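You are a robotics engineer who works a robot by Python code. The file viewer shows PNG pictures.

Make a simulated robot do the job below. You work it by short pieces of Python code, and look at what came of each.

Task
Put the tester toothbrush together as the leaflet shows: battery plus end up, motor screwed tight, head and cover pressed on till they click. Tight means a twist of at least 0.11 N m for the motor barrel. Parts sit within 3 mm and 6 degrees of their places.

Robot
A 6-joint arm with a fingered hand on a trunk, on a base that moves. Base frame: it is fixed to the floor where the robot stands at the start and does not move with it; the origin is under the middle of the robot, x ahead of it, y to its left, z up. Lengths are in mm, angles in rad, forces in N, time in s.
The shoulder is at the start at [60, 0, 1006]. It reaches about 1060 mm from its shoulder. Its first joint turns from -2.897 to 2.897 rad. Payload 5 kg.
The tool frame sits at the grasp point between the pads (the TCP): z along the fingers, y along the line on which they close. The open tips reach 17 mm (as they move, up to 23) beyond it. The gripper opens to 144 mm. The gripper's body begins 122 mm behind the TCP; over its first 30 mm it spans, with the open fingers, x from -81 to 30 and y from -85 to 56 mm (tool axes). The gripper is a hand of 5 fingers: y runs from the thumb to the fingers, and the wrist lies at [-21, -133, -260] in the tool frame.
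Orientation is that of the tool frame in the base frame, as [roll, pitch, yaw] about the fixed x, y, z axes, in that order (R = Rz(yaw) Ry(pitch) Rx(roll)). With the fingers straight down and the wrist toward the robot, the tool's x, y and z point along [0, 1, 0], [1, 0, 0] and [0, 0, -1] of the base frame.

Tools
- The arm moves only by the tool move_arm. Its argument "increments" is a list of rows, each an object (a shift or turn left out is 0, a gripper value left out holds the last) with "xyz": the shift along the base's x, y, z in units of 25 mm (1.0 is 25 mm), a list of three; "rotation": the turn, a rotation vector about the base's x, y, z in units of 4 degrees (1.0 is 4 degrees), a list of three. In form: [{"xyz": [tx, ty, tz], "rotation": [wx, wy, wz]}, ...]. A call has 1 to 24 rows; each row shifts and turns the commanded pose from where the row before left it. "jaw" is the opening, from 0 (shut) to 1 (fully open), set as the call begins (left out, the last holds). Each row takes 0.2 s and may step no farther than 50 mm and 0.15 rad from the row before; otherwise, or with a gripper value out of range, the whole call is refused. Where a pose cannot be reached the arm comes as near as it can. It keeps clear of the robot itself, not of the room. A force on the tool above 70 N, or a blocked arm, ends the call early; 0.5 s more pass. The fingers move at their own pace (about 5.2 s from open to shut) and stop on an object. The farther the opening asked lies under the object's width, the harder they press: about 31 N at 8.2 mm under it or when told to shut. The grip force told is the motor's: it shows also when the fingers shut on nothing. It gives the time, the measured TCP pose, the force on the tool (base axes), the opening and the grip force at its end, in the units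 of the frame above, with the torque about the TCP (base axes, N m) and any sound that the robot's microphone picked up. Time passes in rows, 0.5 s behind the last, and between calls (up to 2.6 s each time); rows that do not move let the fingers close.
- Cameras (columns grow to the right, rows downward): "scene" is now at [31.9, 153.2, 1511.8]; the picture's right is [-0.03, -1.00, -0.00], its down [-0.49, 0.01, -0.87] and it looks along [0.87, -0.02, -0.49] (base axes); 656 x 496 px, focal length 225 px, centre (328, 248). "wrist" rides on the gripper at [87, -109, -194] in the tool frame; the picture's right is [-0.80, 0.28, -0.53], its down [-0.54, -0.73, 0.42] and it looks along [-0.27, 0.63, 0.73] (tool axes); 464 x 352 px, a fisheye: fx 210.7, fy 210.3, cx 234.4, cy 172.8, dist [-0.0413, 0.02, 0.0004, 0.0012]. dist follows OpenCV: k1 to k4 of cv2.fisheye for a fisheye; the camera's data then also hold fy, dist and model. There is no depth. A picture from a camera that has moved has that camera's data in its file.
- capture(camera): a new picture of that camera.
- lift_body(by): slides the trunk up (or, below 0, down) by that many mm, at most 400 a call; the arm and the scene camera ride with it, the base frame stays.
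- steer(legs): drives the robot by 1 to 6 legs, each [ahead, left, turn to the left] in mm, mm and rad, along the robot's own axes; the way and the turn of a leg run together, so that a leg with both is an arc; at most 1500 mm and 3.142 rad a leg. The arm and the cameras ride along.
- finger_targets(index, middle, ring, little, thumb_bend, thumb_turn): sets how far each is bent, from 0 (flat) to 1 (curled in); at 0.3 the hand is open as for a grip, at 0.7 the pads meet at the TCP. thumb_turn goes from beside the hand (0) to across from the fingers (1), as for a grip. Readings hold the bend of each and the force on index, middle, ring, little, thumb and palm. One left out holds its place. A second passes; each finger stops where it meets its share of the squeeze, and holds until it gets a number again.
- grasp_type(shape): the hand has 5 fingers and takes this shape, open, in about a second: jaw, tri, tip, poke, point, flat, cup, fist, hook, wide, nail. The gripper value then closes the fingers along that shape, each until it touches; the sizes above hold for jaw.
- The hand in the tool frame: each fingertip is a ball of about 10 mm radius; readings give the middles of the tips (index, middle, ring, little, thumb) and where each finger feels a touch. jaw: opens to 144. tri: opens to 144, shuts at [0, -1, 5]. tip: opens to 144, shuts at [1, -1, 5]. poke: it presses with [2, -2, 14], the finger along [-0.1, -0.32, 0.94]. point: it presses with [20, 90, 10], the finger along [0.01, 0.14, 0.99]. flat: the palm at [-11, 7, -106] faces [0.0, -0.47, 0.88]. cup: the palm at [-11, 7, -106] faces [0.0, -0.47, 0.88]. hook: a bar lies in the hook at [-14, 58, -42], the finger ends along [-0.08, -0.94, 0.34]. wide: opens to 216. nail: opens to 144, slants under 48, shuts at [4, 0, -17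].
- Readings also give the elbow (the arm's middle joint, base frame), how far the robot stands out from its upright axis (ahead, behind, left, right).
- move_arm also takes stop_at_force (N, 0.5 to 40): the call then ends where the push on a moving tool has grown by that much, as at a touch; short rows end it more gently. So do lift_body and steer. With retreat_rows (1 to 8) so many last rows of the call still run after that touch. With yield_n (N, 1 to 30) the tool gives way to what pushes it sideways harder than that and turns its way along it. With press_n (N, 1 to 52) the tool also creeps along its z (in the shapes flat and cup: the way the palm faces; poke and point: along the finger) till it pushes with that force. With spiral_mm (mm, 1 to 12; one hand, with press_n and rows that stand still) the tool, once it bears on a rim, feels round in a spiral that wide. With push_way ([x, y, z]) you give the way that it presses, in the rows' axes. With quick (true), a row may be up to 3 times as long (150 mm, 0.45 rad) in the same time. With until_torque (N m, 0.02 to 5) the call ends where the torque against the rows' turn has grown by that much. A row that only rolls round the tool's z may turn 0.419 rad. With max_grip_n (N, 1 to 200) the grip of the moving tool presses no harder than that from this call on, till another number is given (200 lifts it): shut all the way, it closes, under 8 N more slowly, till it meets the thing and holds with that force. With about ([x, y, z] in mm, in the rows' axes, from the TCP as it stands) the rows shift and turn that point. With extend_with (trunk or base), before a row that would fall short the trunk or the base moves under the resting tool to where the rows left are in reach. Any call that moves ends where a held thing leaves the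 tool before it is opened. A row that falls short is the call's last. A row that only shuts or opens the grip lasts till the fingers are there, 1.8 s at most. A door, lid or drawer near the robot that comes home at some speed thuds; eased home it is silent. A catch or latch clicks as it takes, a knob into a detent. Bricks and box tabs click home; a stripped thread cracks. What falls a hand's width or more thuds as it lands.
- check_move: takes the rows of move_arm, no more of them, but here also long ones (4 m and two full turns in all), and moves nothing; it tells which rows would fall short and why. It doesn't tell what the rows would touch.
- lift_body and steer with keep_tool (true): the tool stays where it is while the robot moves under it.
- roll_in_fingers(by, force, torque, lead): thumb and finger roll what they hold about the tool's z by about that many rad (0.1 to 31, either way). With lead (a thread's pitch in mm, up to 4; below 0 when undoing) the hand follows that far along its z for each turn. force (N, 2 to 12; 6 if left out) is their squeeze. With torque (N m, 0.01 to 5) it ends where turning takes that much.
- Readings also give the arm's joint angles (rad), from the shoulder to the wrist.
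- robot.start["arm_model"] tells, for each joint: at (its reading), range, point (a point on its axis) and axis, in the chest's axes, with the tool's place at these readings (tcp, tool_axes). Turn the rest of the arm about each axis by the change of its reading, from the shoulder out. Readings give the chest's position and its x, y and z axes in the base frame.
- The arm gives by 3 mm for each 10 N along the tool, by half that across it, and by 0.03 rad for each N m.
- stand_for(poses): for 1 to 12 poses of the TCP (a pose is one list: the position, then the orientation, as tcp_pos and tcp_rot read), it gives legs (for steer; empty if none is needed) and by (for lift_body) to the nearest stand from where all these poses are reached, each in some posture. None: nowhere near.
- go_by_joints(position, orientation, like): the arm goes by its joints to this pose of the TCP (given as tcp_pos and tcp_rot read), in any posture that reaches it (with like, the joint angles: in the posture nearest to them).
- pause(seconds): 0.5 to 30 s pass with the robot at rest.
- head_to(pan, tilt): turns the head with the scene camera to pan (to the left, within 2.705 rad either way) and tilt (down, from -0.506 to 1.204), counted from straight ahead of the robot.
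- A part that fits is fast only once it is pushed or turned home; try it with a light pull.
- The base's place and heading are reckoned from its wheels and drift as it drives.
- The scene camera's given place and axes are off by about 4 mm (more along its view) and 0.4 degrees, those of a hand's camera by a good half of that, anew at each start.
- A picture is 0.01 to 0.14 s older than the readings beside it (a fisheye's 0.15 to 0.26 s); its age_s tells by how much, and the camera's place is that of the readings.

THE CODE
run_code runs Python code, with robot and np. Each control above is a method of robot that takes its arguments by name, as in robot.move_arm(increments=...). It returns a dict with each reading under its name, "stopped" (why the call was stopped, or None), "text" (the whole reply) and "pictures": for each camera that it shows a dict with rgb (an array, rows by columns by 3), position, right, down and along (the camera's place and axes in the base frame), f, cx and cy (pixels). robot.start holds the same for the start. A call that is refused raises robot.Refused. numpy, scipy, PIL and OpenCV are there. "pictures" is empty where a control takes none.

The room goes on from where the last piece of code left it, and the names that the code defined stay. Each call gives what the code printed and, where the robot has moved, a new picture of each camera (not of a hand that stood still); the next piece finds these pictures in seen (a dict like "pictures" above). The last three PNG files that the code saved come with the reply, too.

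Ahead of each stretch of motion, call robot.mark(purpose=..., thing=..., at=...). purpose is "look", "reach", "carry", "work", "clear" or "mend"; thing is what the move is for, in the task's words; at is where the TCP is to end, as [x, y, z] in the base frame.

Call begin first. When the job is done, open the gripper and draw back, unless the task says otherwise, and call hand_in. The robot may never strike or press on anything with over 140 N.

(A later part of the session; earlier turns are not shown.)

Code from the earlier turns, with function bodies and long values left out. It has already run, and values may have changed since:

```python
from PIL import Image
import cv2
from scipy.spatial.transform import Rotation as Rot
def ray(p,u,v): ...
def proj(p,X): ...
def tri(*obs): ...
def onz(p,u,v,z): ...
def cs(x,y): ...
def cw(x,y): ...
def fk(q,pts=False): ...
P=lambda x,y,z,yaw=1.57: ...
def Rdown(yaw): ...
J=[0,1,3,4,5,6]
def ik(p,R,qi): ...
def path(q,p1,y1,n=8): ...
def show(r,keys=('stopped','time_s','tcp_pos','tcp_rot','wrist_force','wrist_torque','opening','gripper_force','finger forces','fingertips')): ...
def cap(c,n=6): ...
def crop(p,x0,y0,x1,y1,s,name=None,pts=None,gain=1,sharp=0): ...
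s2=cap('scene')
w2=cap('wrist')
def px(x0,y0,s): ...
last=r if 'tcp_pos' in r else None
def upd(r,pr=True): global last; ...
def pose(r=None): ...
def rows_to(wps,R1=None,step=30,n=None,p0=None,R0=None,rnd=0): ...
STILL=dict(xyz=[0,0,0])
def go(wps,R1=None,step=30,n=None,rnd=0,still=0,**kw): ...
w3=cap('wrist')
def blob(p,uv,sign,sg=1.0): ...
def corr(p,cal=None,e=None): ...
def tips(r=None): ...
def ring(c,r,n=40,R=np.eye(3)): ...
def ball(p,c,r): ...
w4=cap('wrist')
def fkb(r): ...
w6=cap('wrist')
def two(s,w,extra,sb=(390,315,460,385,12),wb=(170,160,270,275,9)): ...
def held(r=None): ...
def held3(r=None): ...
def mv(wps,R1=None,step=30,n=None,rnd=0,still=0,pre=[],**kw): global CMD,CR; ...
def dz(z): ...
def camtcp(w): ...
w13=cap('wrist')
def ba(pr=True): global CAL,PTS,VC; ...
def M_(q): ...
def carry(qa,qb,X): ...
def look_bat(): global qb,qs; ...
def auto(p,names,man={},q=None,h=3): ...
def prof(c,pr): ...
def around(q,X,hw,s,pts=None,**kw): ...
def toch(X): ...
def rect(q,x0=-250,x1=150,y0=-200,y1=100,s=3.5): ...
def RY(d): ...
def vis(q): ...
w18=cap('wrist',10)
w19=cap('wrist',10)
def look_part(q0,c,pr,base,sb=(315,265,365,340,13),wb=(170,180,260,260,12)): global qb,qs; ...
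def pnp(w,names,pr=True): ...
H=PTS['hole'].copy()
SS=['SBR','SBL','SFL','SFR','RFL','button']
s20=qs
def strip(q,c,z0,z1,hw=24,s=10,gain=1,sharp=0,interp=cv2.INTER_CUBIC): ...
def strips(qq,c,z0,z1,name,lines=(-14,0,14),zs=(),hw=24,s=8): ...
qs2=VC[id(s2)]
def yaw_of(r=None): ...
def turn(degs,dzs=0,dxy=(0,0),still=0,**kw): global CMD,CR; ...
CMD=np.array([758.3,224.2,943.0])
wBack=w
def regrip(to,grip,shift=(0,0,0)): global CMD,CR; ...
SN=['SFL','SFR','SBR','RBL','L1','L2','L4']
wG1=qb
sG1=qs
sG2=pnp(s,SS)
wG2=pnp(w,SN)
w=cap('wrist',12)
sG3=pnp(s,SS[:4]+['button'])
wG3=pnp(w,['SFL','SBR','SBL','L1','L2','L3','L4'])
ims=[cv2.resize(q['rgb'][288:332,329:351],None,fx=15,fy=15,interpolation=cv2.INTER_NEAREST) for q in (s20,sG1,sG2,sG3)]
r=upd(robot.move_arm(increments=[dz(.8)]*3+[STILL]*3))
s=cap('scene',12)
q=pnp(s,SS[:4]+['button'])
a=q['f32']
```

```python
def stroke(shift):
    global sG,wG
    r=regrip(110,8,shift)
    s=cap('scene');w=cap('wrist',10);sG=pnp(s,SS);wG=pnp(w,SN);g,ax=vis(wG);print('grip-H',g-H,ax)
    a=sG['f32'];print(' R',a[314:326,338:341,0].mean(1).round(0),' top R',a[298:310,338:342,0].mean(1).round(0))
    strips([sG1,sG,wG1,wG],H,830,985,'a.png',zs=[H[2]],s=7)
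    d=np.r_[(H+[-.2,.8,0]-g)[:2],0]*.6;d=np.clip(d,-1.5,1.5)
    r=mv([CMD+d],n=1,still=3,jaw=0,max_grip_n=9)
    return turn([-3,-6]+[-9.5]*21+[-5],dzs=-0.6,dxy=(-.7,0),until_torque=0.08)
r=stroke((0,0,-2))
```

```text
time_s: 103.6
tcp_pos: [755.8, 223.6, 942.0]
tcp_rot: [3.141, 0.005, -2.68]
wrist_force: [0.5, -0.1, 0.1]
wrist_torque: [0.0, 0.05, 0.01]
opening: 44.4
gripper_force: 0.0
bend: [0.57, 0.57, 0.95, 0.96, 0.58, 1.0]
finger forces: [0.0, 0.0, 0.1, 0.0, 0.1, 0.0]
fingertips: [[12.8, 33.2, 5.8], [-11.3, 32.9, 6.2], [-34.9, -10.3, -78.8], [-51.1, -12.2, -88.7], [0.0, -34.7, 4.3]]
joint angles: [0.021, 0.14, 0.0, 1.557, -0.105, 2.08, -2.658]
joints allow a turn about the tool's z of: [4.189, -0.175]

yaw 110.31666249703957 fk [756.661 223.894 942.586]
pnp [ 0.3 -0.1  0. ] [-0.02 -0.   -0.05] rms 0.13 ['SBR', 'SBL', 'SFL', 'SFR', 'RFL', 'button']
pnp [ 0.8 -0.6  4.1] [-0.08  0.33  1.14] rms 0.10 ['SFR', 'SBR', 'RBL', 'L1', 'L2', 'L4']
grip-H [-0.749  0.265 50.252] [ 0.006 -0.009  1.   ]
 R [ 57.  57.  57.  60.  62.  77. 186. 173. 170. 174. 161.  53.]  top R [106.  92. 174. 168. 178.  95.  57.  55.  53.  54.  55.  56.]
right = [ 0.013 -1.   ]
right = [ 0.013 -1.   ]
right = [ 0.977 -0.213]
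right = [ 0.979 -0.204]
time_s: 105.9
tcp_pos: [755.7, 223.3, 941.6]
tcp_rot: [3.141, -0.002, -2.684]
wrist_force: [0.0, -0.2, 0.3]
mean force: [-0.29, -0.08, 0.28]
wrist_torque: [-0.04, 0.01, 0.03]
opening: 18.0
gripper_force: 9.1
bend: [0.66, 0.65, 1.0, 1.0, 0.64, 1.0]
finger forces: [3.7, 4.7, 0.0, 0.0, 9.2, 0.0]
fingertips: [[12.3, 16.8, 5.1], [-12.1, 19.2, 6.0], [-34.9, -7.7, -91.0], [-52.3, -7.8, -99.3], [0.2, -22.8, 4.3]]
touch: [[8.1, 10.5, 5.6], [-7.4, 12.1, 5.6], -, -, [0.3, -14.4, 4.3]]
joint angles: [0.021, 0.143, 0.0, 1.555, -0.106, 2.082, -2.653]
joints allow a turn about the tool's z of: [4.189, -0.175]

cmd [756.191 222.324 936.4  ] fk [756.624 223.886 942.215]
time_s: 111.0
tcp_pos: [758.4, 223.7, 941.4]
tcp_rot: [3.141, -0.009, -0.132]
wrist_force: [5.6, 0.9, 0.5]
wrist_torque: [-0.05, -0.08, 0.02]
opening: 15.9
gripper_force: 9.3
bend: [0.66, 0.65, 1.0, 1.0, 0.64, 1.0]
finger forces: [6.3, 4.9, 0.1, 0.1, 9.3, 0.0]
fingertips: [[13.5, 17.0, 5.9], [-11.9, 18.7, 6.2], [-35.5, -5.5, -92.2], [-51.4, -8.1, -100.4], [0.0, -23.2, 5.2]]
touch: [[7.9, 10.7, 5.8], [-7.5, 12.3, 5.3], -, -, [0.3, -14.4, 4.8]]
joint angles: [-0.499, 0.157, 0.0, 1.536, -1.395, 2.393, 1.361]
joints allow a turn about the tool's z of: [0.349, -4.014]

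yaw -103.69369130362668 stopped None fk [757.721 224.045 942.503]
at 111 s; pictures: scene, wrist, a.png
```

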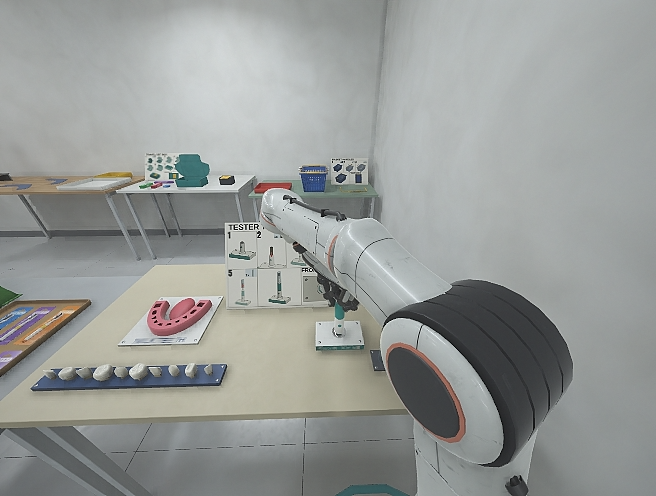

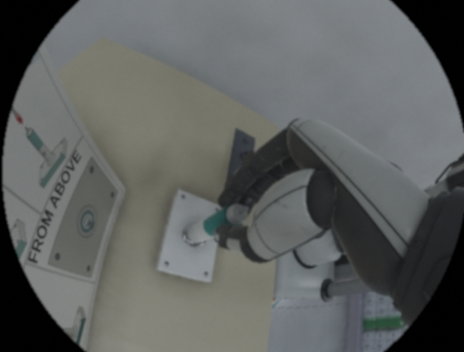

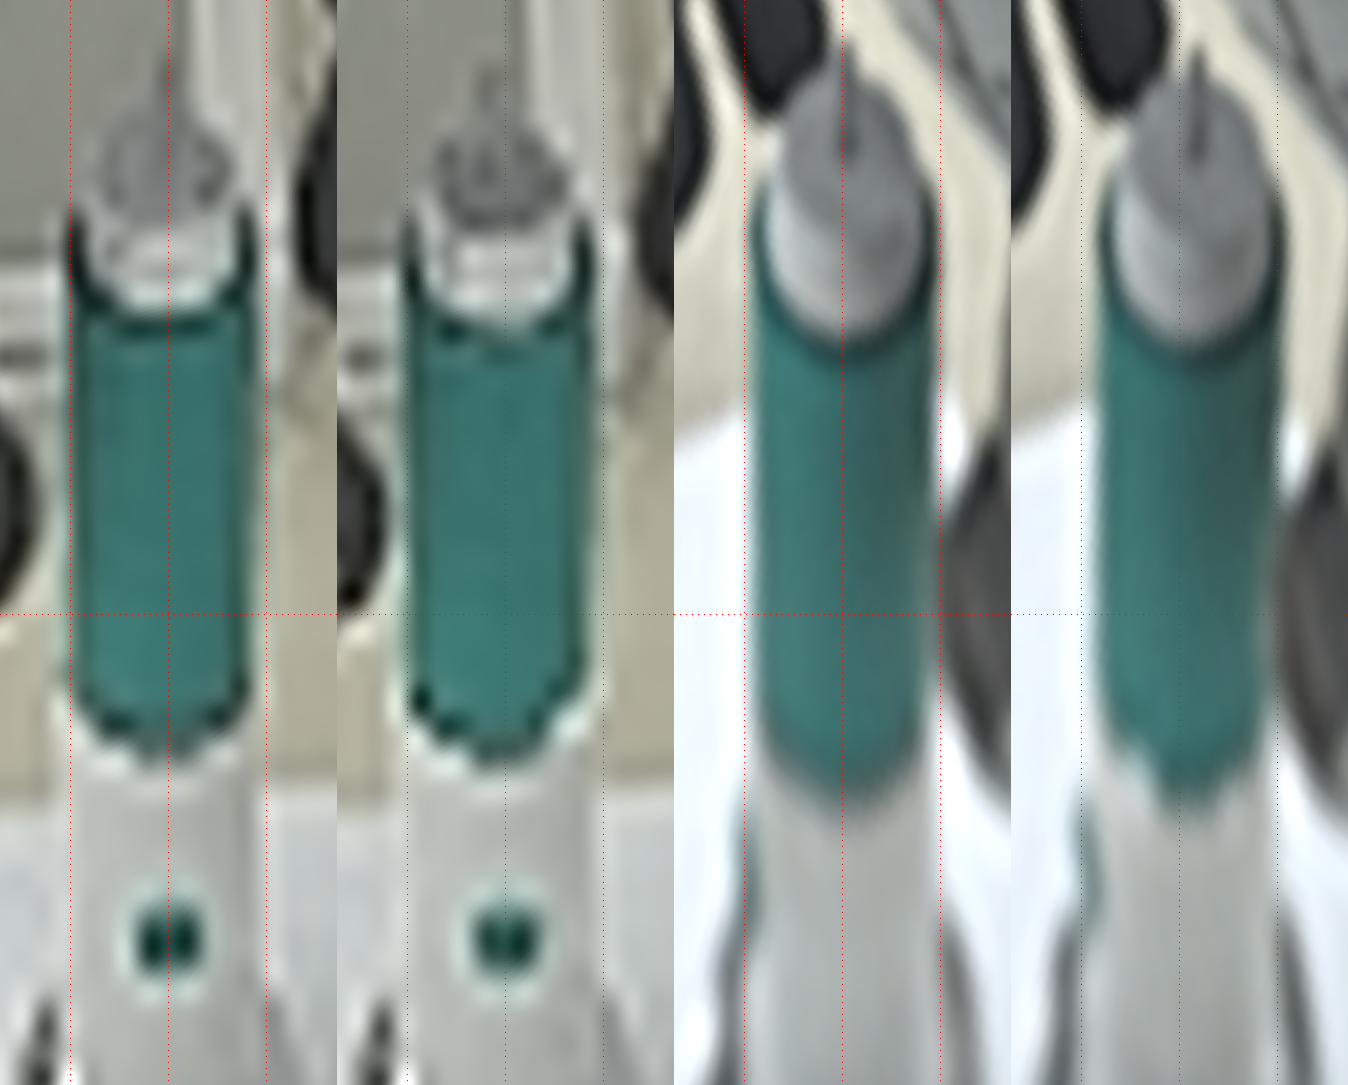

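```python
sG3b,wG3b=sG,wG
s=cap('scene',12);w=cap('wrist',12);sG4=pnp(s,SS[:4]+['button']);wG4=pnp(w,['SFL','SBR','SBL','SFR'])
a=sG4['f32'];print(' R',a[314:326,338:341,0].mean(1).round(0))
ims=[cv2.resize(q['rgb'][288:332,329:351],None,fx=12,fy=12,interpolation=cv2.INTER_NEAREST) for q in (sG1,sG2,sG3,sG3b,sG4)]
Image.fromarray(np.hstack(ims)).save('a.png')
ims=[crop(q,185,198,255,248,7,gain=1.6,sharp=2) for q in (wG1,wG2,wG3,wG3b,wG4,wBack)]
Image.fromarray(np.vstack([np.hstack(ims[:3]),np.hstack(ims[3:])])).save('b.png')
```

```text
pnp [ 0.1 -0.   0.4] [0.01 0.   0.01] rms 0.19 ['SBR', 'SBL', 'SFL', 'SFR', 'button']
pnp [-0.6  0.3  1.1] [ 0.06 -0.06 -0.91] rms 0.74 ['SFL', 'SBL', 'SFR']
 R [ 57.  58.  58.  59.  59.  80. 186. 174. 174. 175. 167.  54.]
at 111 s; pictures: a.png, b.png
```

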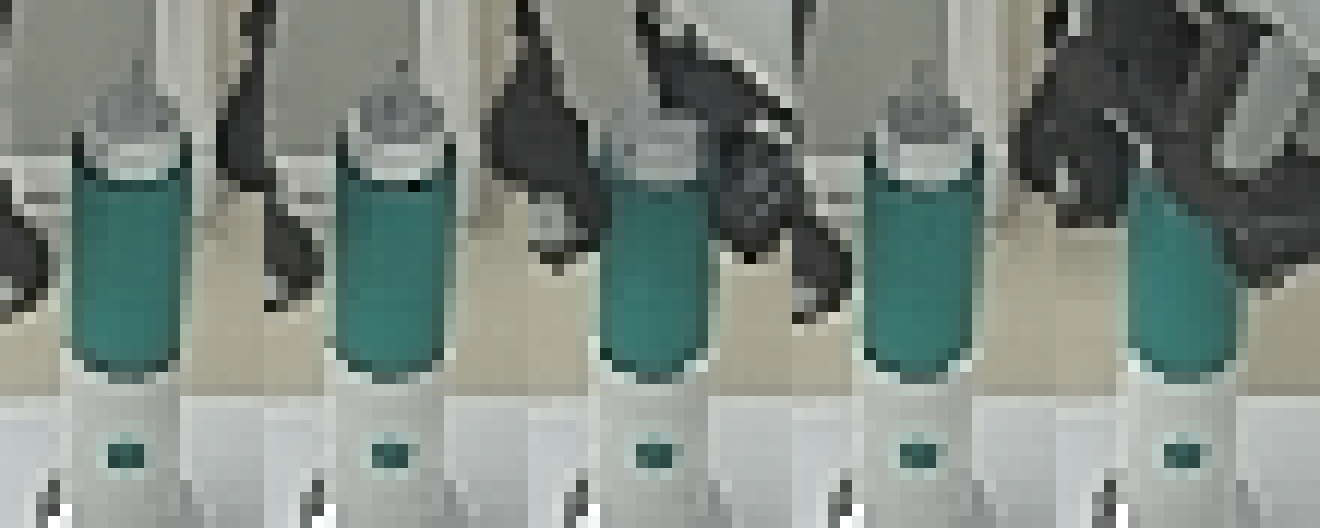

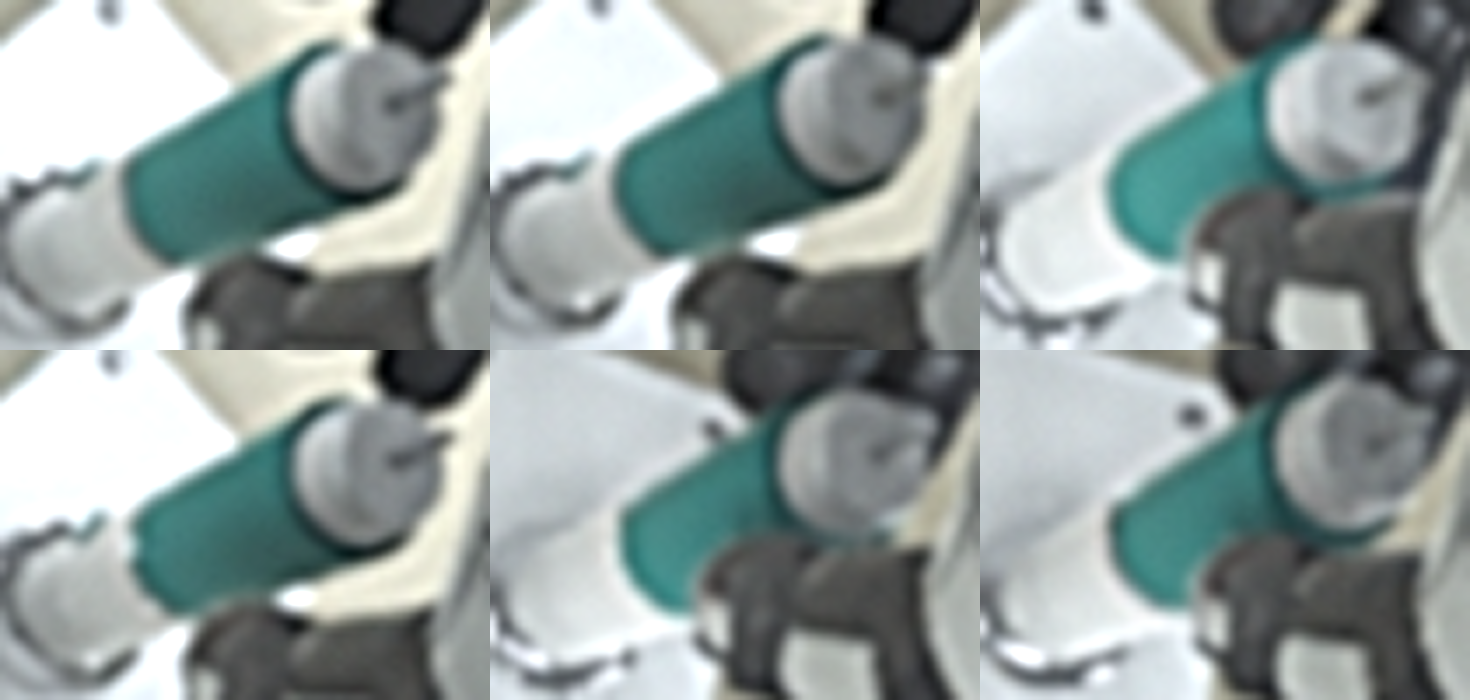

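```python
r=regrip(110,8,(.3,0,0))
r=mv([CMD+[.2,0,0]],n=1,still=3,jaw=0,max_grip_n=16)
wS=[cap('wrist',8)];sS=[cap('scene',8)]
r=turn([-2,-5]+[-7]*14+[-4],dzs=-0.4,until_torque=0.08)
wS.append(cap('wrist',8));sS.append(cap('scene',8))
if not r['stopped']:
    r=turn([-3,-6]+[-7]*14+[-4],dzs=-0.4,until_torque=0.08)
    wS.append(cap('wrist',8));sS.append(cap('scene',8))
def seam():
    Image.fromarray(np.vstack([np.hstack([crop(q,185,198,255,248,7,gain=1.6,sharp=2) for q in wS[-3:]]),np.hstack([cv2.resize(q['rgb'][295:330,323:358],None,fx=14,fy=14,interpolation=cv2.INTER_NEAREST) for q in sS[-3:]])])).save('a.png')
seam()
```

```text
time_s: 117.5
tcp_pos: [755.6, 223.8, 942.9]
tcp_rot: [3.14, 0.007, -2.683]
wrist_force: [-0.5, 0.2, -0.5]
wrist_torque: [0.01, 0.0, 0.03]
opening: 43.6
gripper_force: 0.1
bend: [0.57, 0.57, 0.95, 0.96, 0.58, 1.0]
finger forces: [0.1, 0.0, 0.0, 0.1, 0.0, 0.1]
fingertips: [[12.7, 33.3, 6.2], [-12.1, 32.9, 6.2], [-34.8, -9.8, -78.8], [-51.1, -11.6, -88.2], [0.6, -35.6, 4.5]]
joint angles: [0.021, 0.136, 0.0, 1.557, -0.103, 2.08, -2.656]
joints allow a turn about the tool's z of: [4.189, -0.175]

yaw 110.14477515850031 fk [756.143 224.383 944.682]
time_s: 119.8
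tcp_pos: [757.3, 223.3, 943.4]
tcp_rot: [3.14, 0.0, -2.685]
wrist_force: [-0.6, -1.5, 1.8]
mean force: [-1.71, -1.6, 0.42]
wrist_torque: [0.02, 0.01, 0.03]
opening: 15.6
gripper_force: 16.0
bend: [0.66, 0.65, 1.0, 1.0, 0.64, 1.0]
finger forces: [8.0, 7.8, 0.1, 0.0, 15.5, 0.1]
fingertips: [[11.7, 15.6, 5.4], [-11.6, 17.8, 6.3], [-35.1, -7.9, -92.3], [-51.7, -7.6, -99.6], [0.0, -21.1, 4.4]]
touch: [[8.3, 10.6, 5.7], [-8.2, 11.3, 5.9], -, -, [-0.4, -13.4, 3.9]]
joint angles: [0.021, 0.143, 0.0, 1.552, -0.105, 2.084, -2.653]
joints allow a turn about the tool's z of: [4.189, -0.175]

cmd [755.991 222.324 935.8  ] fk [756.89  224.353 943.702]
time_s: 123.6
tcp_pos: [757.0, 223.7, 942.4]
tcp_rot: [3.14, -0.001, 1.7]
wrist_force: [-1.1, 3.3, -0.2]
wrist_torque: [0.04, 0.0, -0.01]
opening: 15.6
gripper_force: 15.8
bend: [0.66, 0.65, 1.0, 1.0, 0.65, 1.0]
finger forces: [9.1, 7.3, 0.0, 0.1, 15.3, 0.1]
fingertips: [[12.4, 17.2, 6.0], [-11.6, 17.8, 6.3], [-35.5, -5.6, -92.7], [-51.7, -7.6, -99.6], [1.3, -22.0, 3.9]]
touch: [[9.1, 10.6, 6.2], [-8.0, 12.1, 6.3], -, -, [0.9, -13.6, 4.0]]
joint angles: [-0.267, -0.389, 0.0, 2.079, -0.454, 0.965, 0.077]
joints allow a turn about the tool's z of: [2.269, -2.094]

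yaw 1.2721767643401392 stopped None fk [757.565 224.15  942.665]
time_s: 127.6
tcp_pos: [761.2, 222.9, 942.4]
tcp_rot: [-3.141, -0.004, -0.218]
wrist_force: [2.1, 0.6, -0.7]
wrist_torque: [0.02, 0.0, 0.15]
opening: 16.2
gripper_force: 15.9
bend: [0.67, 0.65, 1.0, 1.0, 0.64, 1.0]
finger forces: [9.8, 9.4, 0.0, 0.0, 15.4, 0.1]
fingertips: [[12.9, 14.3, 5.2], [-12.3, 18.4, 5.4], [-35.5, -5.6, -92.7], [-51.7, -7.6, -99.6], [-2.2, -21.5, 4.8]]
touch: [[7.0, 10.1, 4.5], [-8.9, 11.3, 6.3], -, -, [-3.1, -13.8, 4.1]]
joint angles: [-0.483, 0.192, 0.0, 1.492, -1.424, 2.471, 1.361]
joints allow a turn about the tool's z of: [0.349, -4.014]
stopped in row 17: the torque grew by the amount asked; the commanded pose is now the measured one

yaw -108.62112834175176 stopped stopped in row 17: the torque grew by the amount asked; the commanded pose is now the measured one fk [760.179 223.604 942.112]
at 128 s; pictures: scene, wrist, a.png
```

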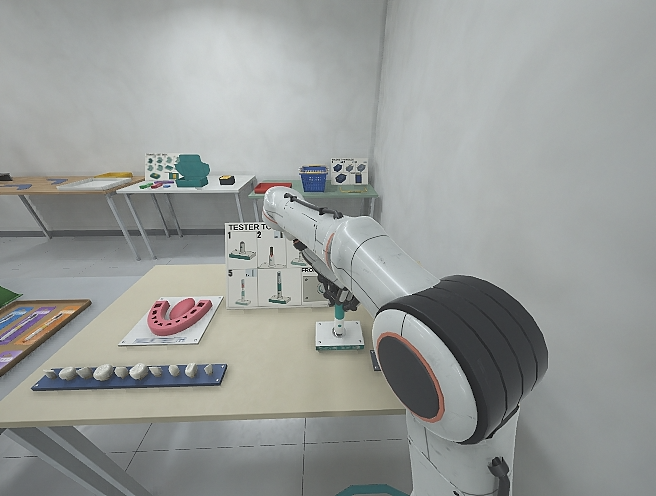

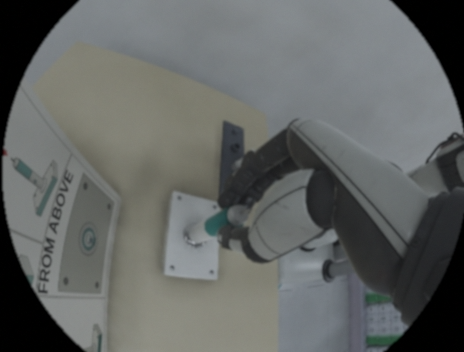

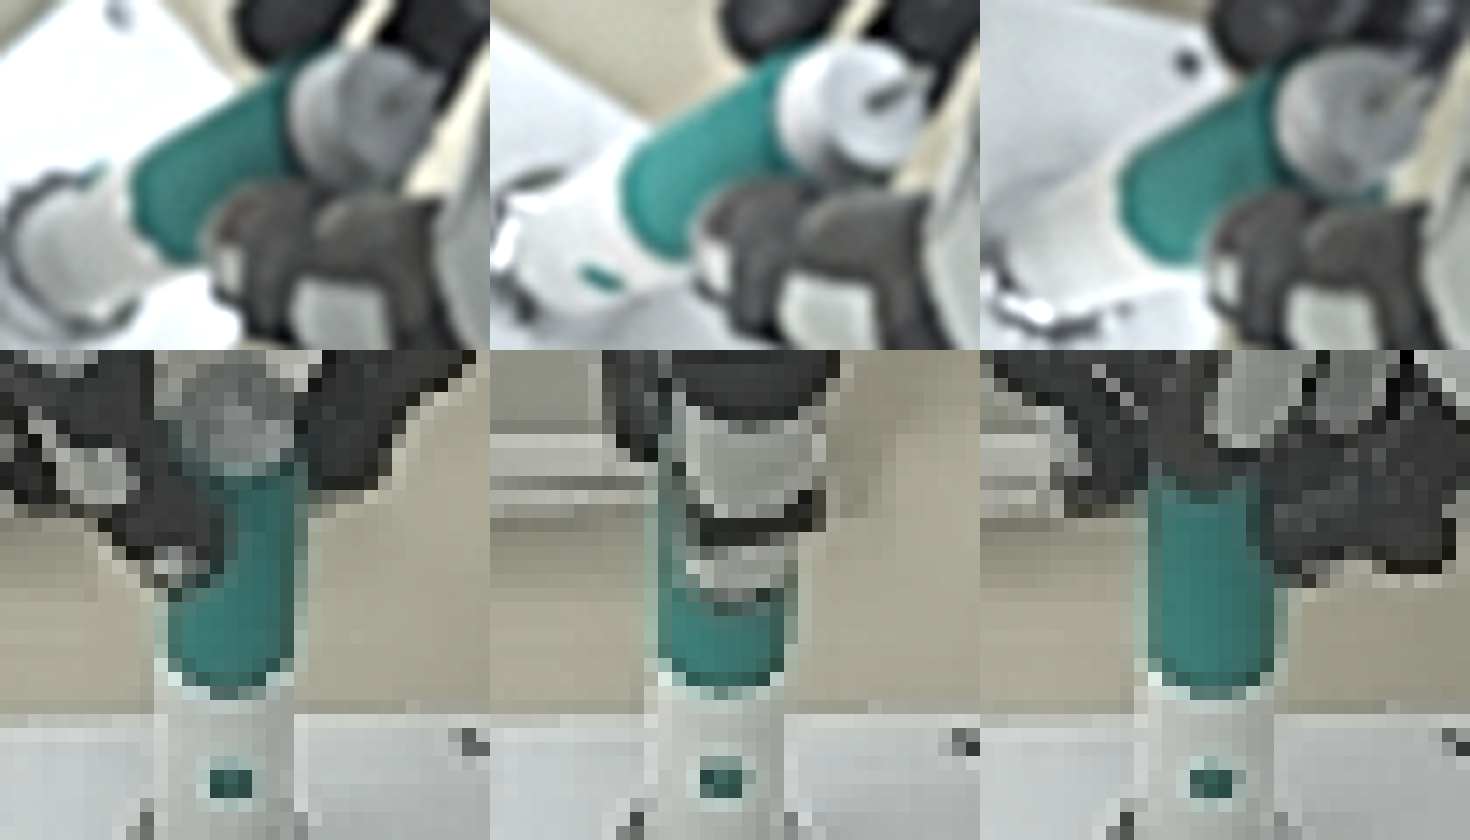

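```python
TQ=[]
for i in range(3):
    r=upd(robot.pause(seconds=0.5),i==0);TQ.append(r['wrist_torque']);print(r['wrist_torque'],r['wrist_force'],r['finger forces'])
print(np.mean(TQ,0))
```

```text
time_s: 128.1
tcp_pos: [761.1, 222.9, 942.4]
tcp_rot: [-3.141, -0.004, -0.216]
wrist_force: [3.1, 0.7, -0.4]
mean force: [1.91, 0.75, 0.06]
wrist_torque: [-0.01, 0.03, 0.17]
opening: 16.2
gripper_force: 15.8
bend: [0.67, 0.65, 1.0, 1.0, 0.64, 1.0]
finger forces: [10.2, 9.2, 0.1, 0.0, 15.5, 0.0]
fingertips: [[12.9, 14.3, 5.2], [-12.3, 18.4, 5.4], [-35.5, -5.6, -92.7], [-51.7, -7.6, -99.6], [-2.2, -21.5, 4.8]]
touch: [[6.8, 10.0, 5.2], [-8.7, 11.7, 6.3], -, -, [-2.2, -12.7, 4.4]]
joint angles: [-0.483, 0.192, 0.0, 1.494, -1.424, 2.47, 1.361]

[-0.01, 0.03, 0.17] [3.1, 0.7, -0.4] [10.2, 9.2, 0.1, 0.0, 15.5, 0.0]
[0.0, -0.01, 0.19] [1.2, 0.3, 0.2] [10.5, 8.5, 0.0, 0.1, 15.1, 0.0]
[-0.03, 0.01, 0.14] [0.7, 1.1, 0.1] [10.9, 8.0, 0.1, 0.0, 14.6, 0.0]
[-0.013  0.01   0.167]
at 129 s; pictures: scene, wrist
```

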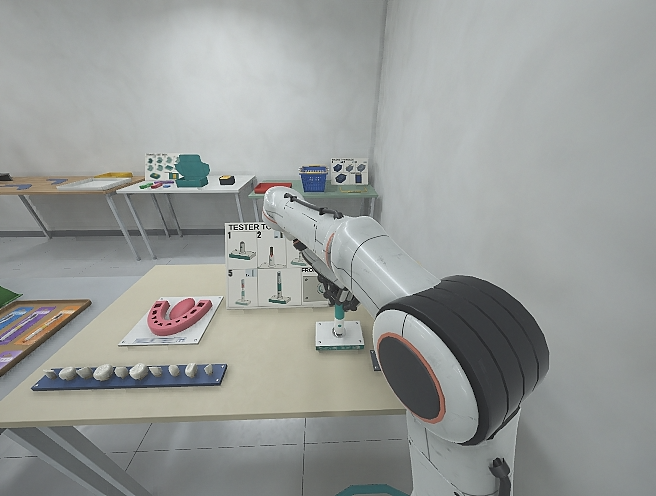

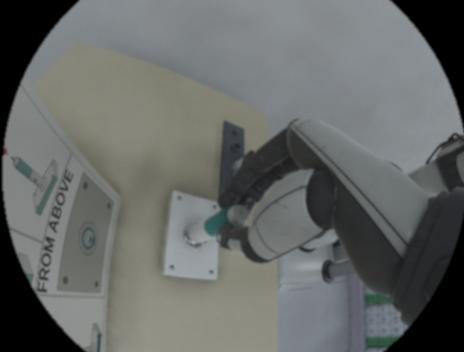

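```python
ev=(PTS['RFL']-PTS['RFR']);ev[2]=0;ev/=np.linalg.norm(ev);eu=np.array([ev[1],-ev[0],0])
HD=PTS['bat']+50*ev;CV=PTS['bat']+100*ev;print(HD,CV,PTS['cover'],PTS['bat'])
strips([VC[id(s2)],VC[id(w2)],VC[id(w4)],VC[id(w6)],VC[id(w18)],VC[id(w13)]],HD,785,900,'a.png',lines=(-6,0,6),zs=[806,826,846,866,881],hw=14,s=8)
strips([VC[id(s2)],VC[id(w2)],VC[id(w4)],VC[id(w18)],VC[id(w13)]],CV,775,920,'b.png',lines=(-13,0,13),zs=[806,895],hw=20,s=7)
ims=[around(VC[id(w)],[HD[0],HD[1],845],26,10,gain=1.5,sharp=2) for w in (w2,w3,w4,w6,w18,w19)]
Image.fromarray(np.vstack([np.hstack(ims[:3]),np.hstack(ims[3:])])).save('c.png')
```

```text
[696.665  50.446 856.642] [691.199 100.146 856.642] [693.498 100.863 894.427] [702.131   0.746 856.642]
right = [-0.378 -0.926]
right = [ 0.777 -0.629]
right = [ 0.542 -0.841]
right = [ 0.539 -0.842]
right = [ 0.888 -0.461]
right = [-0.884 -0.467]
right = [-0.278 -0.961]
right = [ 0.856 -0.516]
right = [ 0.733 -0.681]
right = [ 0.933 -0.361]
right = [-0.8   -0.601]
at 129 s; pictures: a.png, b.png, c.png
```

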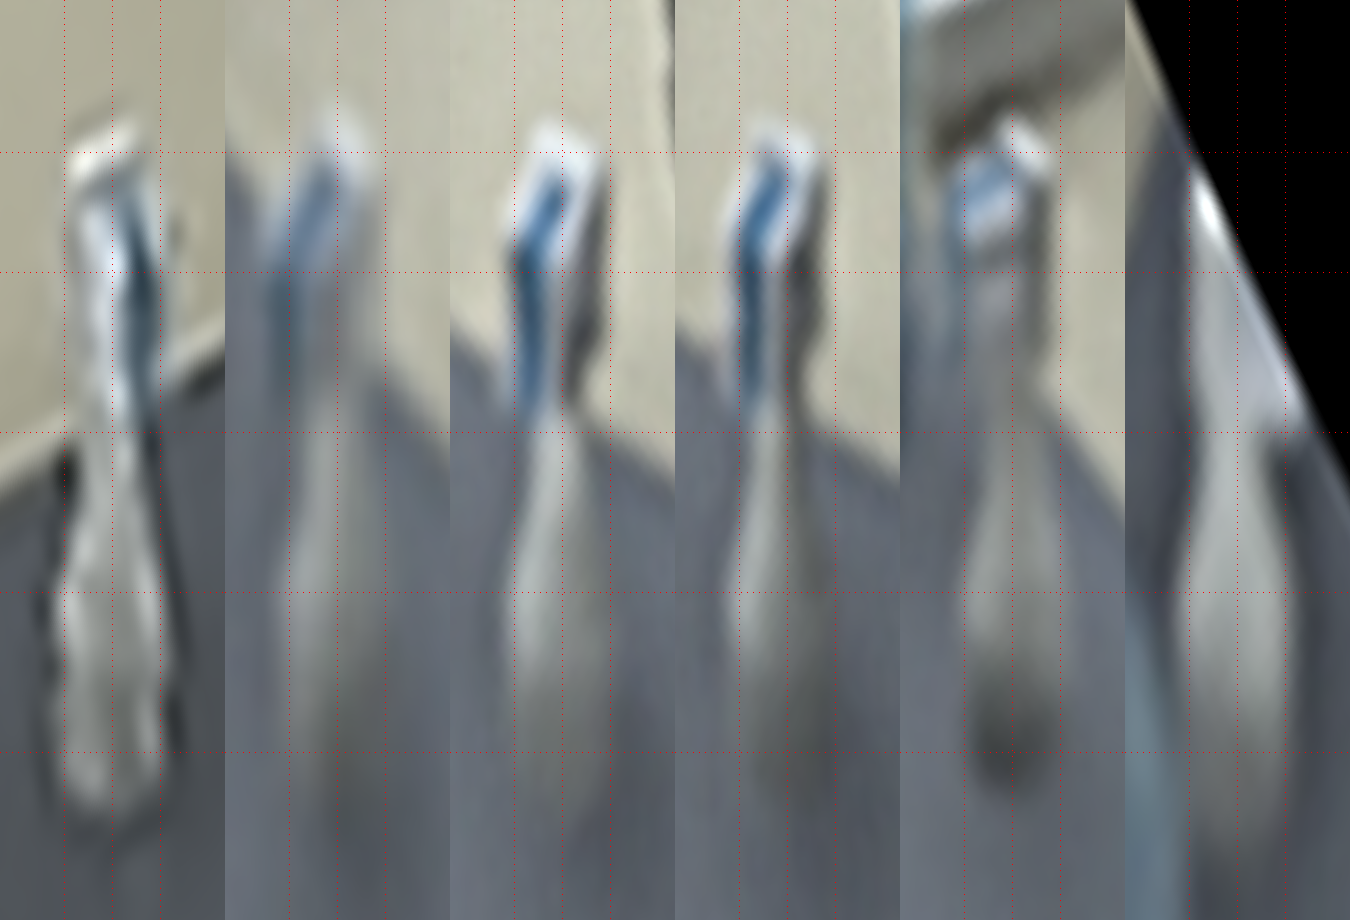

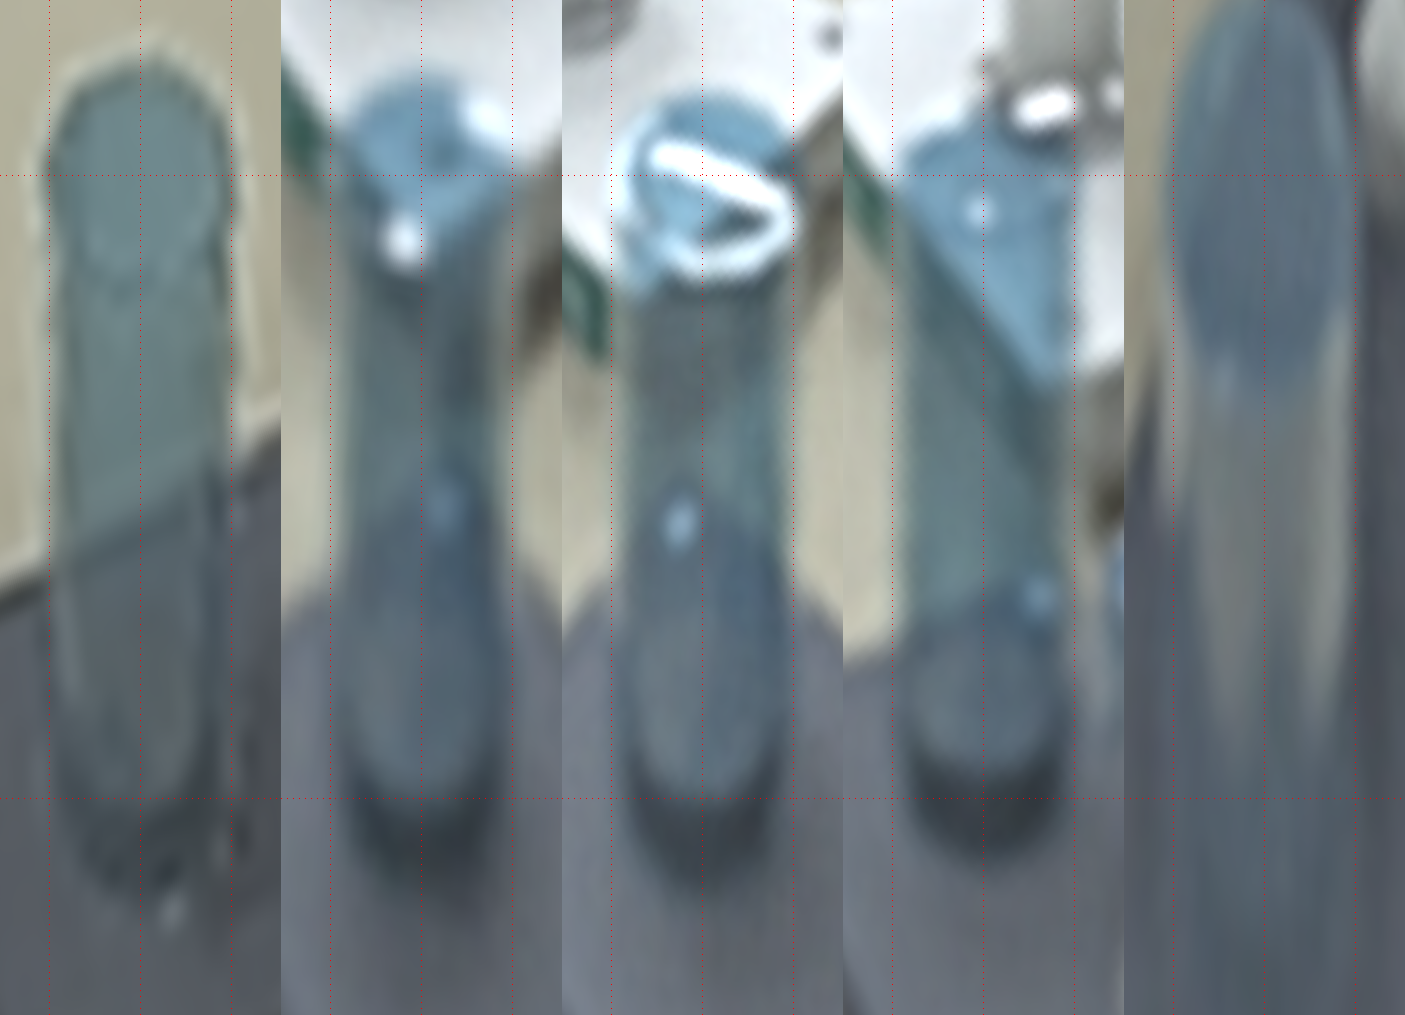

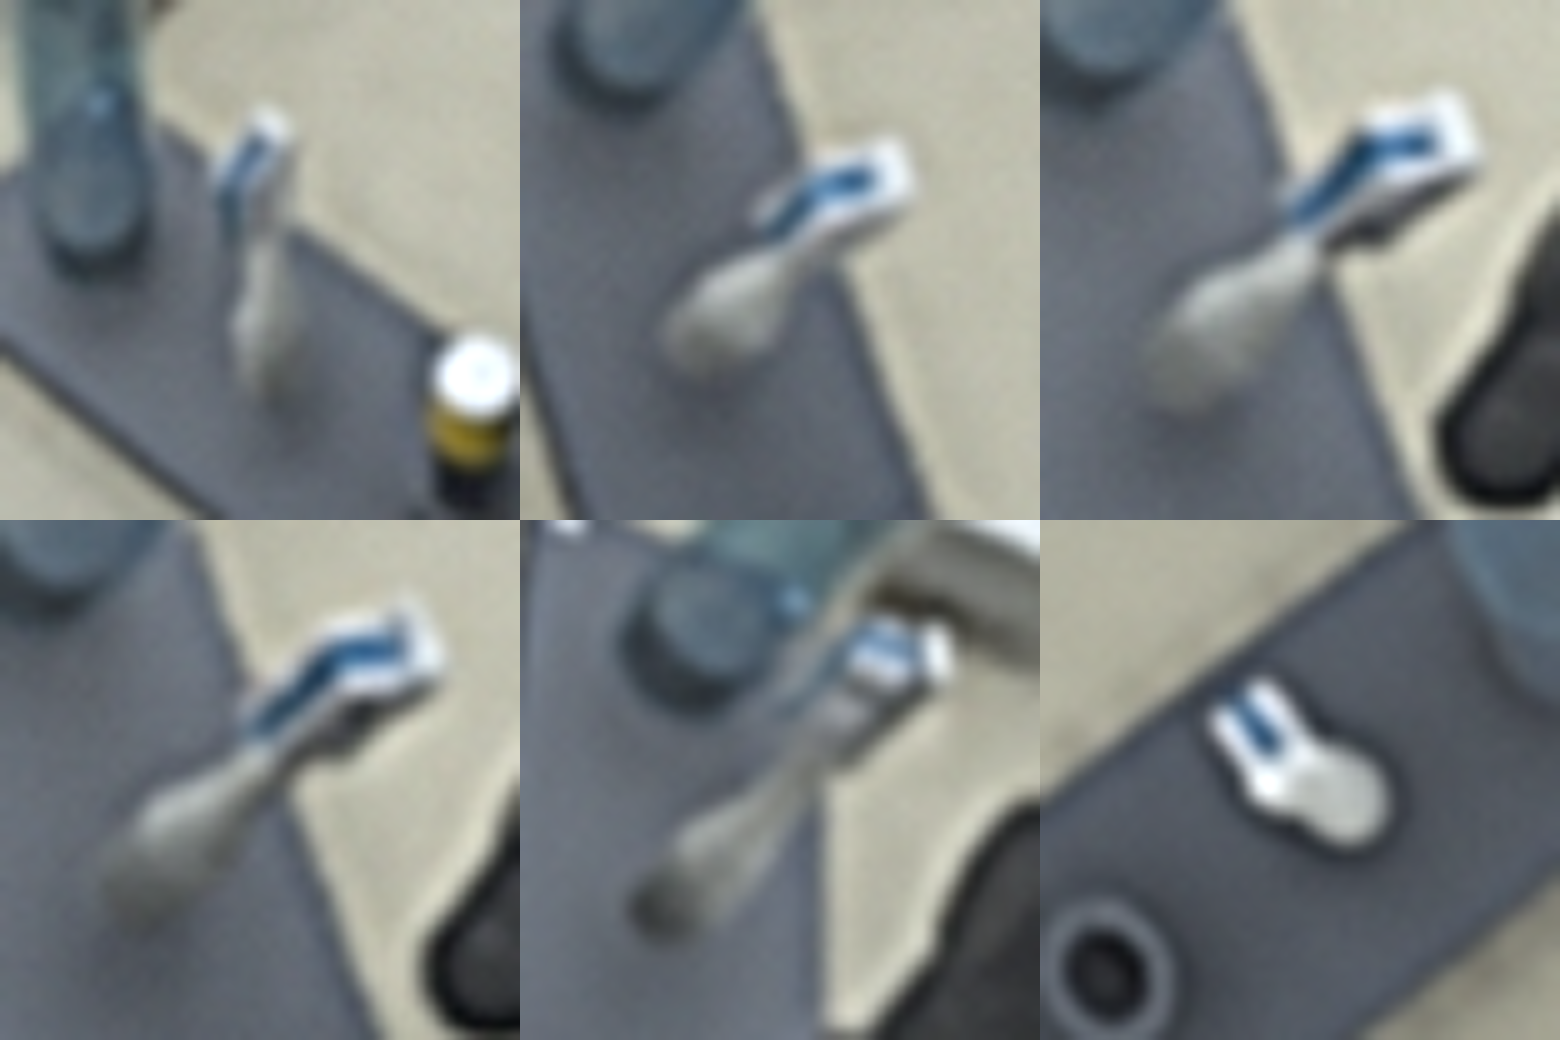

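```python
wT=cap('wrist',10)
CMD=(pose()[0]+fkb(last))/2;CR=pose()[1]
HD=HD+[.1,.35,0];RH=RY(20)
t=HD-RH@np.array([-0.3,1.5,0])+[.5,0,0];t[2]=905
robot.mark(purpose='clear',thing='motor barrel',at=[758,223,1005])
r=mv([[758.5,223.3,1000]],RY(-82),n=5,pre=[STILL]*2,jaw=44/144)
robot.mark(purpose='reach',thing='brush head',at=[float(t[0]),float(t[1]),826])
r=mv([[740,170,1010],[t[0],t[1],965],t],RH,n=17,rnd=40,still=2)
s21=cap('scene');w21=cap('wrist',10)
_=crop(corr(w21),60,0,400,352,3,'c.png',gain=1.5,sharp=1.5,pts=np.array(list(PTS.values())))
_=crop(s21,305,260,465,380,7,'a.png')
```

```text
time_s: 132.0
tcp_pos: [758.0, 222.1, 1000.0]
tcp_rot: [-3.138, -0.005, 0.243]
wrist_force: [0.3, -0.1, -0.7]
wrist_torque: [0.0, -0.02, 0.0]
opening: 43.4
gripper_force: 0.0
bend: [0.58, 0.58, 0.95, 0.96, 0.58, 1.0]
finger forces: [0.0, 0.0, 0.0, 0.1, 0.0, 0.0]
fingertips: [[12.5, 31.9, 6.2], [-11.9, 32.4, 4.4], [-34.2, -10.9, -78.7], [-52.5, -11.9, -88.1], [0.3, -34.1, 3.9]]
joint angles: [-0.534, 0.031, 0.0, 1.543, -1.419, 2.262, 1.084]
joints allow a turn about the tool's z of: [0.349, -3.491]

cmd [ 758.5  223.3 1000. ] fk [757.941 222.405 999.709]
time_s: 134.7
tcp_pos: [725.4, 127.8, 995.6]
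tcp_rot: [-3.137, -0.004, 0.982]
wrist_force: [-0.2, -0.1, -0.6]
wrist_torque: [-0.01, 0.04, 0.04]
opening: 43.4
gripper_force: 0.0
bend: [0.58, 0.58, 0.95, 0.96, 0.58, 1.0]
finger forces: [0.0, 0.0, 0.0, 0.1, 0.1, 0.0]
fingertips: [[12.5, 31.9, 6.2], [-11.9, 32.4, 4.4], [-34.2, -10.9, -78.7], [-52.5, -11.9, -88.1], [0.3, -34.1, 3.9]]
joint angles: [-0.297, -0.452, 0.0, 1.997, -0.986, 1.491, 0.644]
out of reach, approached as far as the arm can: row 8 (row 8: the arm would meet the robot's body; short by 11.0 mm and 0.087 rad)
joints allow a turn about the tool's z of: [1.396, 0.0]

cmd [695.786  50.405 905.   ] fk [725.198 128.282 995.769]
at 135 s; pictures: scene, wrist, c.png, a.png
```

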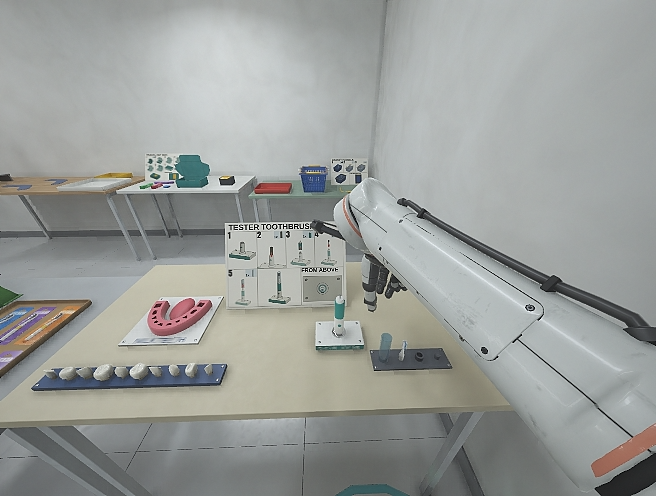

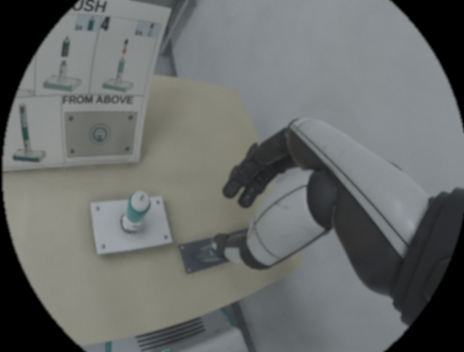

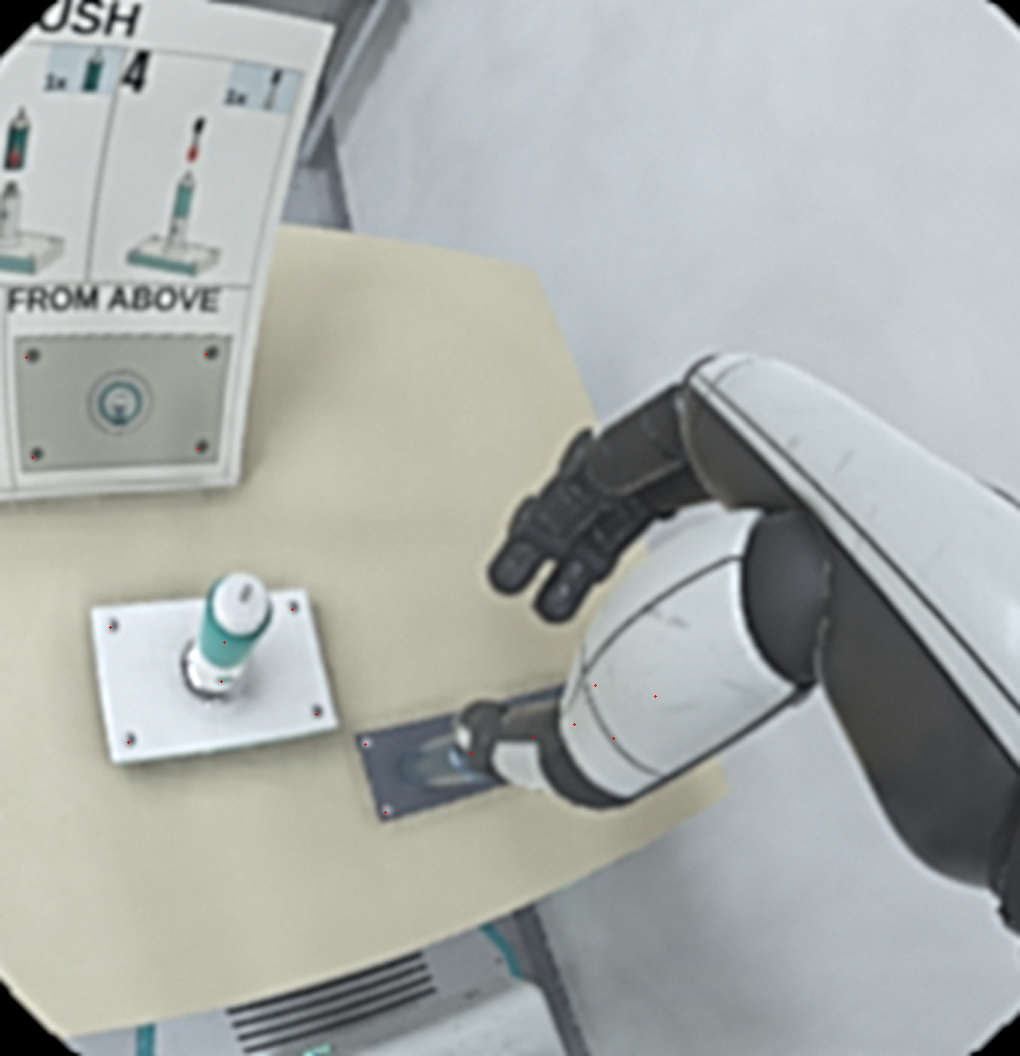

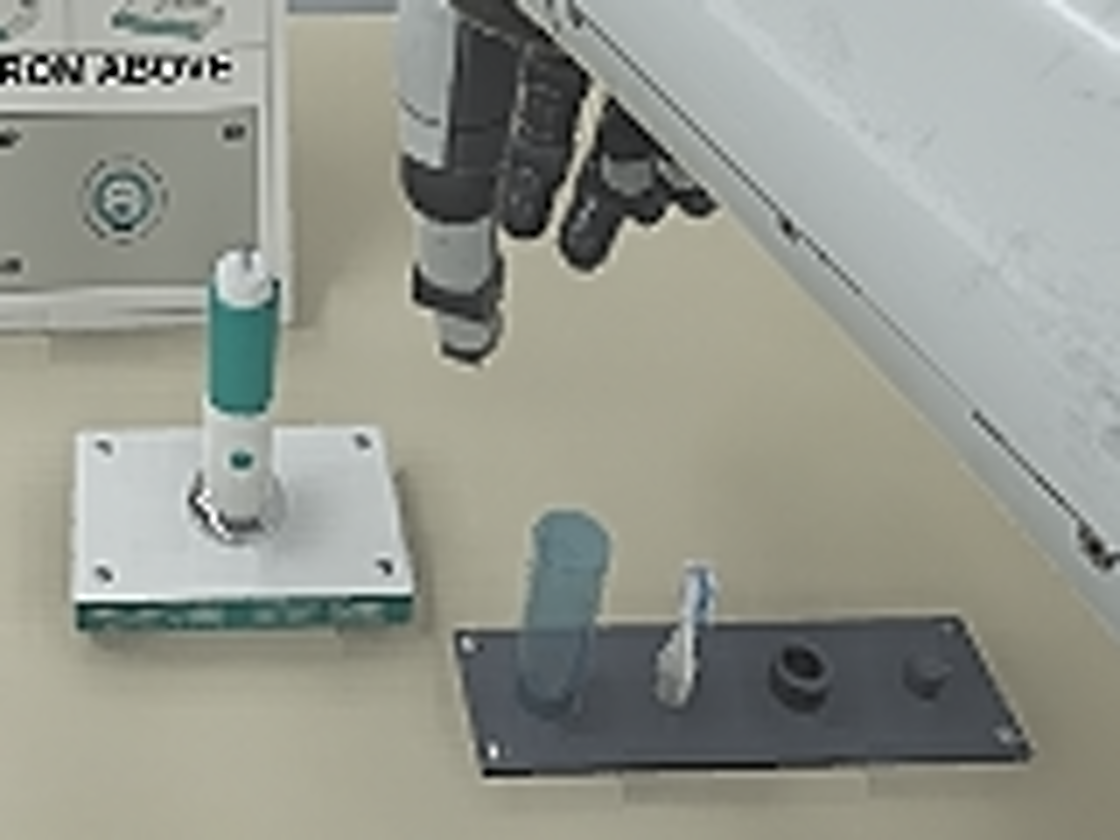

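```python
print(last['text'])
CMD=(pose()[0]+fkb(last))/2;CR=pose()[1]
def chk(seq):
    rows=[];p,R=CMD,CR
    for X,Rn in seq:
        rows.append(dict(xyz=((np.array(X)-p)/25).tolist(),rotation=(np.degrees(Rot.from_matrix(Rn@R.T).as_rotvec())/4).tolist()));p,R=np.array(X),Rn
    print(robot.check_move(increments=rows)['text']);print()
for y in (20,28):
    chk([([760,100,990],RY(-10)),([740,70,960],RY(y)),([696,50,905],RY(y)),([696,50,826],RY(y)),([696,50,940],RY(y)),([745,150,1010],RY(y)),([758,223,1010],RY(y)),([758,223,980],RY(y))])
q=np.array(last['joint angles'])
for X,y in [([760,100,990],-10),([740,70,960],20),([696,50,905],20),([696,50,826],20),([696,50,940],20),([745,150,1010],20),([758,223,1010],20)]:
    q,e,s=path(q,toch(X),np.pi/2+np.radians(y));print(X,y,q[J],round(e,3))
```

```text
time_s: 134.7
tcp_pos: [725.4, 127.8, 995.6]
tcp_rot: [-3.137, -0.004, 0.982]
wrist_force: [-0.2, -0.1, -0.6]
wrist_torque: [-0.01, 0.04, 0.04]
opening: 43.4
gripper_force: 0.0
shape: tri
bend: [0.58, 0.58, 0.95, 0.96, 0.58, 1.0]
finger forces: [0.0, 0.0, 0.0, 0.1, 0.1, 0.0]
fingertips: [[12.5, 31.9, 6.2], [-11.9, 32.4, 4.4], [-34.2, -10.9, -78.7], [-52.5, -11.9, -88.1], [0.3, -34.1, 3.9]]
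joint angles: [-0.297, -0.452, 0.0, 1.997, -0.986, 1.491, 0.644]
elbow: [226.9, 24.4, 1208.3]
out of reach, approached as far as the arm can: row 8 (row 8: the arm would meet the robot's body; short by 11.0 mm and 0.087 rad)
joints allow a turn about the tool's z of: [1.396, 0.0]
trunk travel left (down, up): [-280.0, 310.0]
robot x, y, heading: [278.6, 63.2, 0.107]
stands out: [523.0, 319.0, 319.0, 319.0]
chest position: [276.5, 62.6, 871.1]
chest axes: [[0.9943, 0.1064, -0.0001], [-0.1064, 0.9943, -0.0004], [0.0001, 0.0005, 1.0]]
head pan, tilt: [-0.024, 0.511]
would fall short: row 1, 2, 3, 4, 5, 6, 7, 8 (row 1: the arm would meet the robot's body; short by 43.0 mm and 0.489 rad; another posture of the arm reaches the last pose; with extend_with the robot looks for a place from which the rows are in reach)
fingertips at the last pose, as now bent (base frame): [[781.0, 250.0, 972.0], [791.0, 229.0, 974.0], [763.0, 189.0, 1057.0], [769.0, 173.0, 1066.0], [728.0, 211.0, 974.0]]

would fall short: row 1, 2, 3, 4, 5, 6, 7, 8 (row 1: the arm would meet the robot's body; short by 43.0 mm and 0.489 rad; another posture of the arm reaches the last pose; with extend_with the robot looks for a place from which the rows are in reach)
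fingertips at the last pose, as now bent (base frame): [[777.0, 253.0, 972.0], [790.0, 233.0, 974.0], [768.0, 191.0, 1057.0], [776.0, 175.0, 1066.0], [730.0, 207.0, 974.0]]

[760, 100, 990] -10 [ 0.044 -0.452  2.012 -0.395  1.103 -0.137] 0.0
[740, 70, 960] 20 [ 0.364 -0.419  2.061  0.141  1.215 -1.197] 0.0
[696, 50, 905] 20 [ 0.478 -0.522  2.267  0.232  1.175 -1.358] 0.0
[696, 50, 826] 20 [ 0.478 -0.474  2.43   0.39   0.964 -1.443] 0.0
[696, 50, 940] 20 [ 0.478 -0.526  2.184  0.176  1.266 -1.337] 0.0
[745, 150, 1010] 20 [ 0.098 -0.421  1.941 -0.034  1.229 -0.862] 0.0
[758, 223, 1010] 20 [-0.131 -0.359  1.894 -0.155  1.147 -0.576] 0.0
at 135 s; pictures: scene, wrist
```

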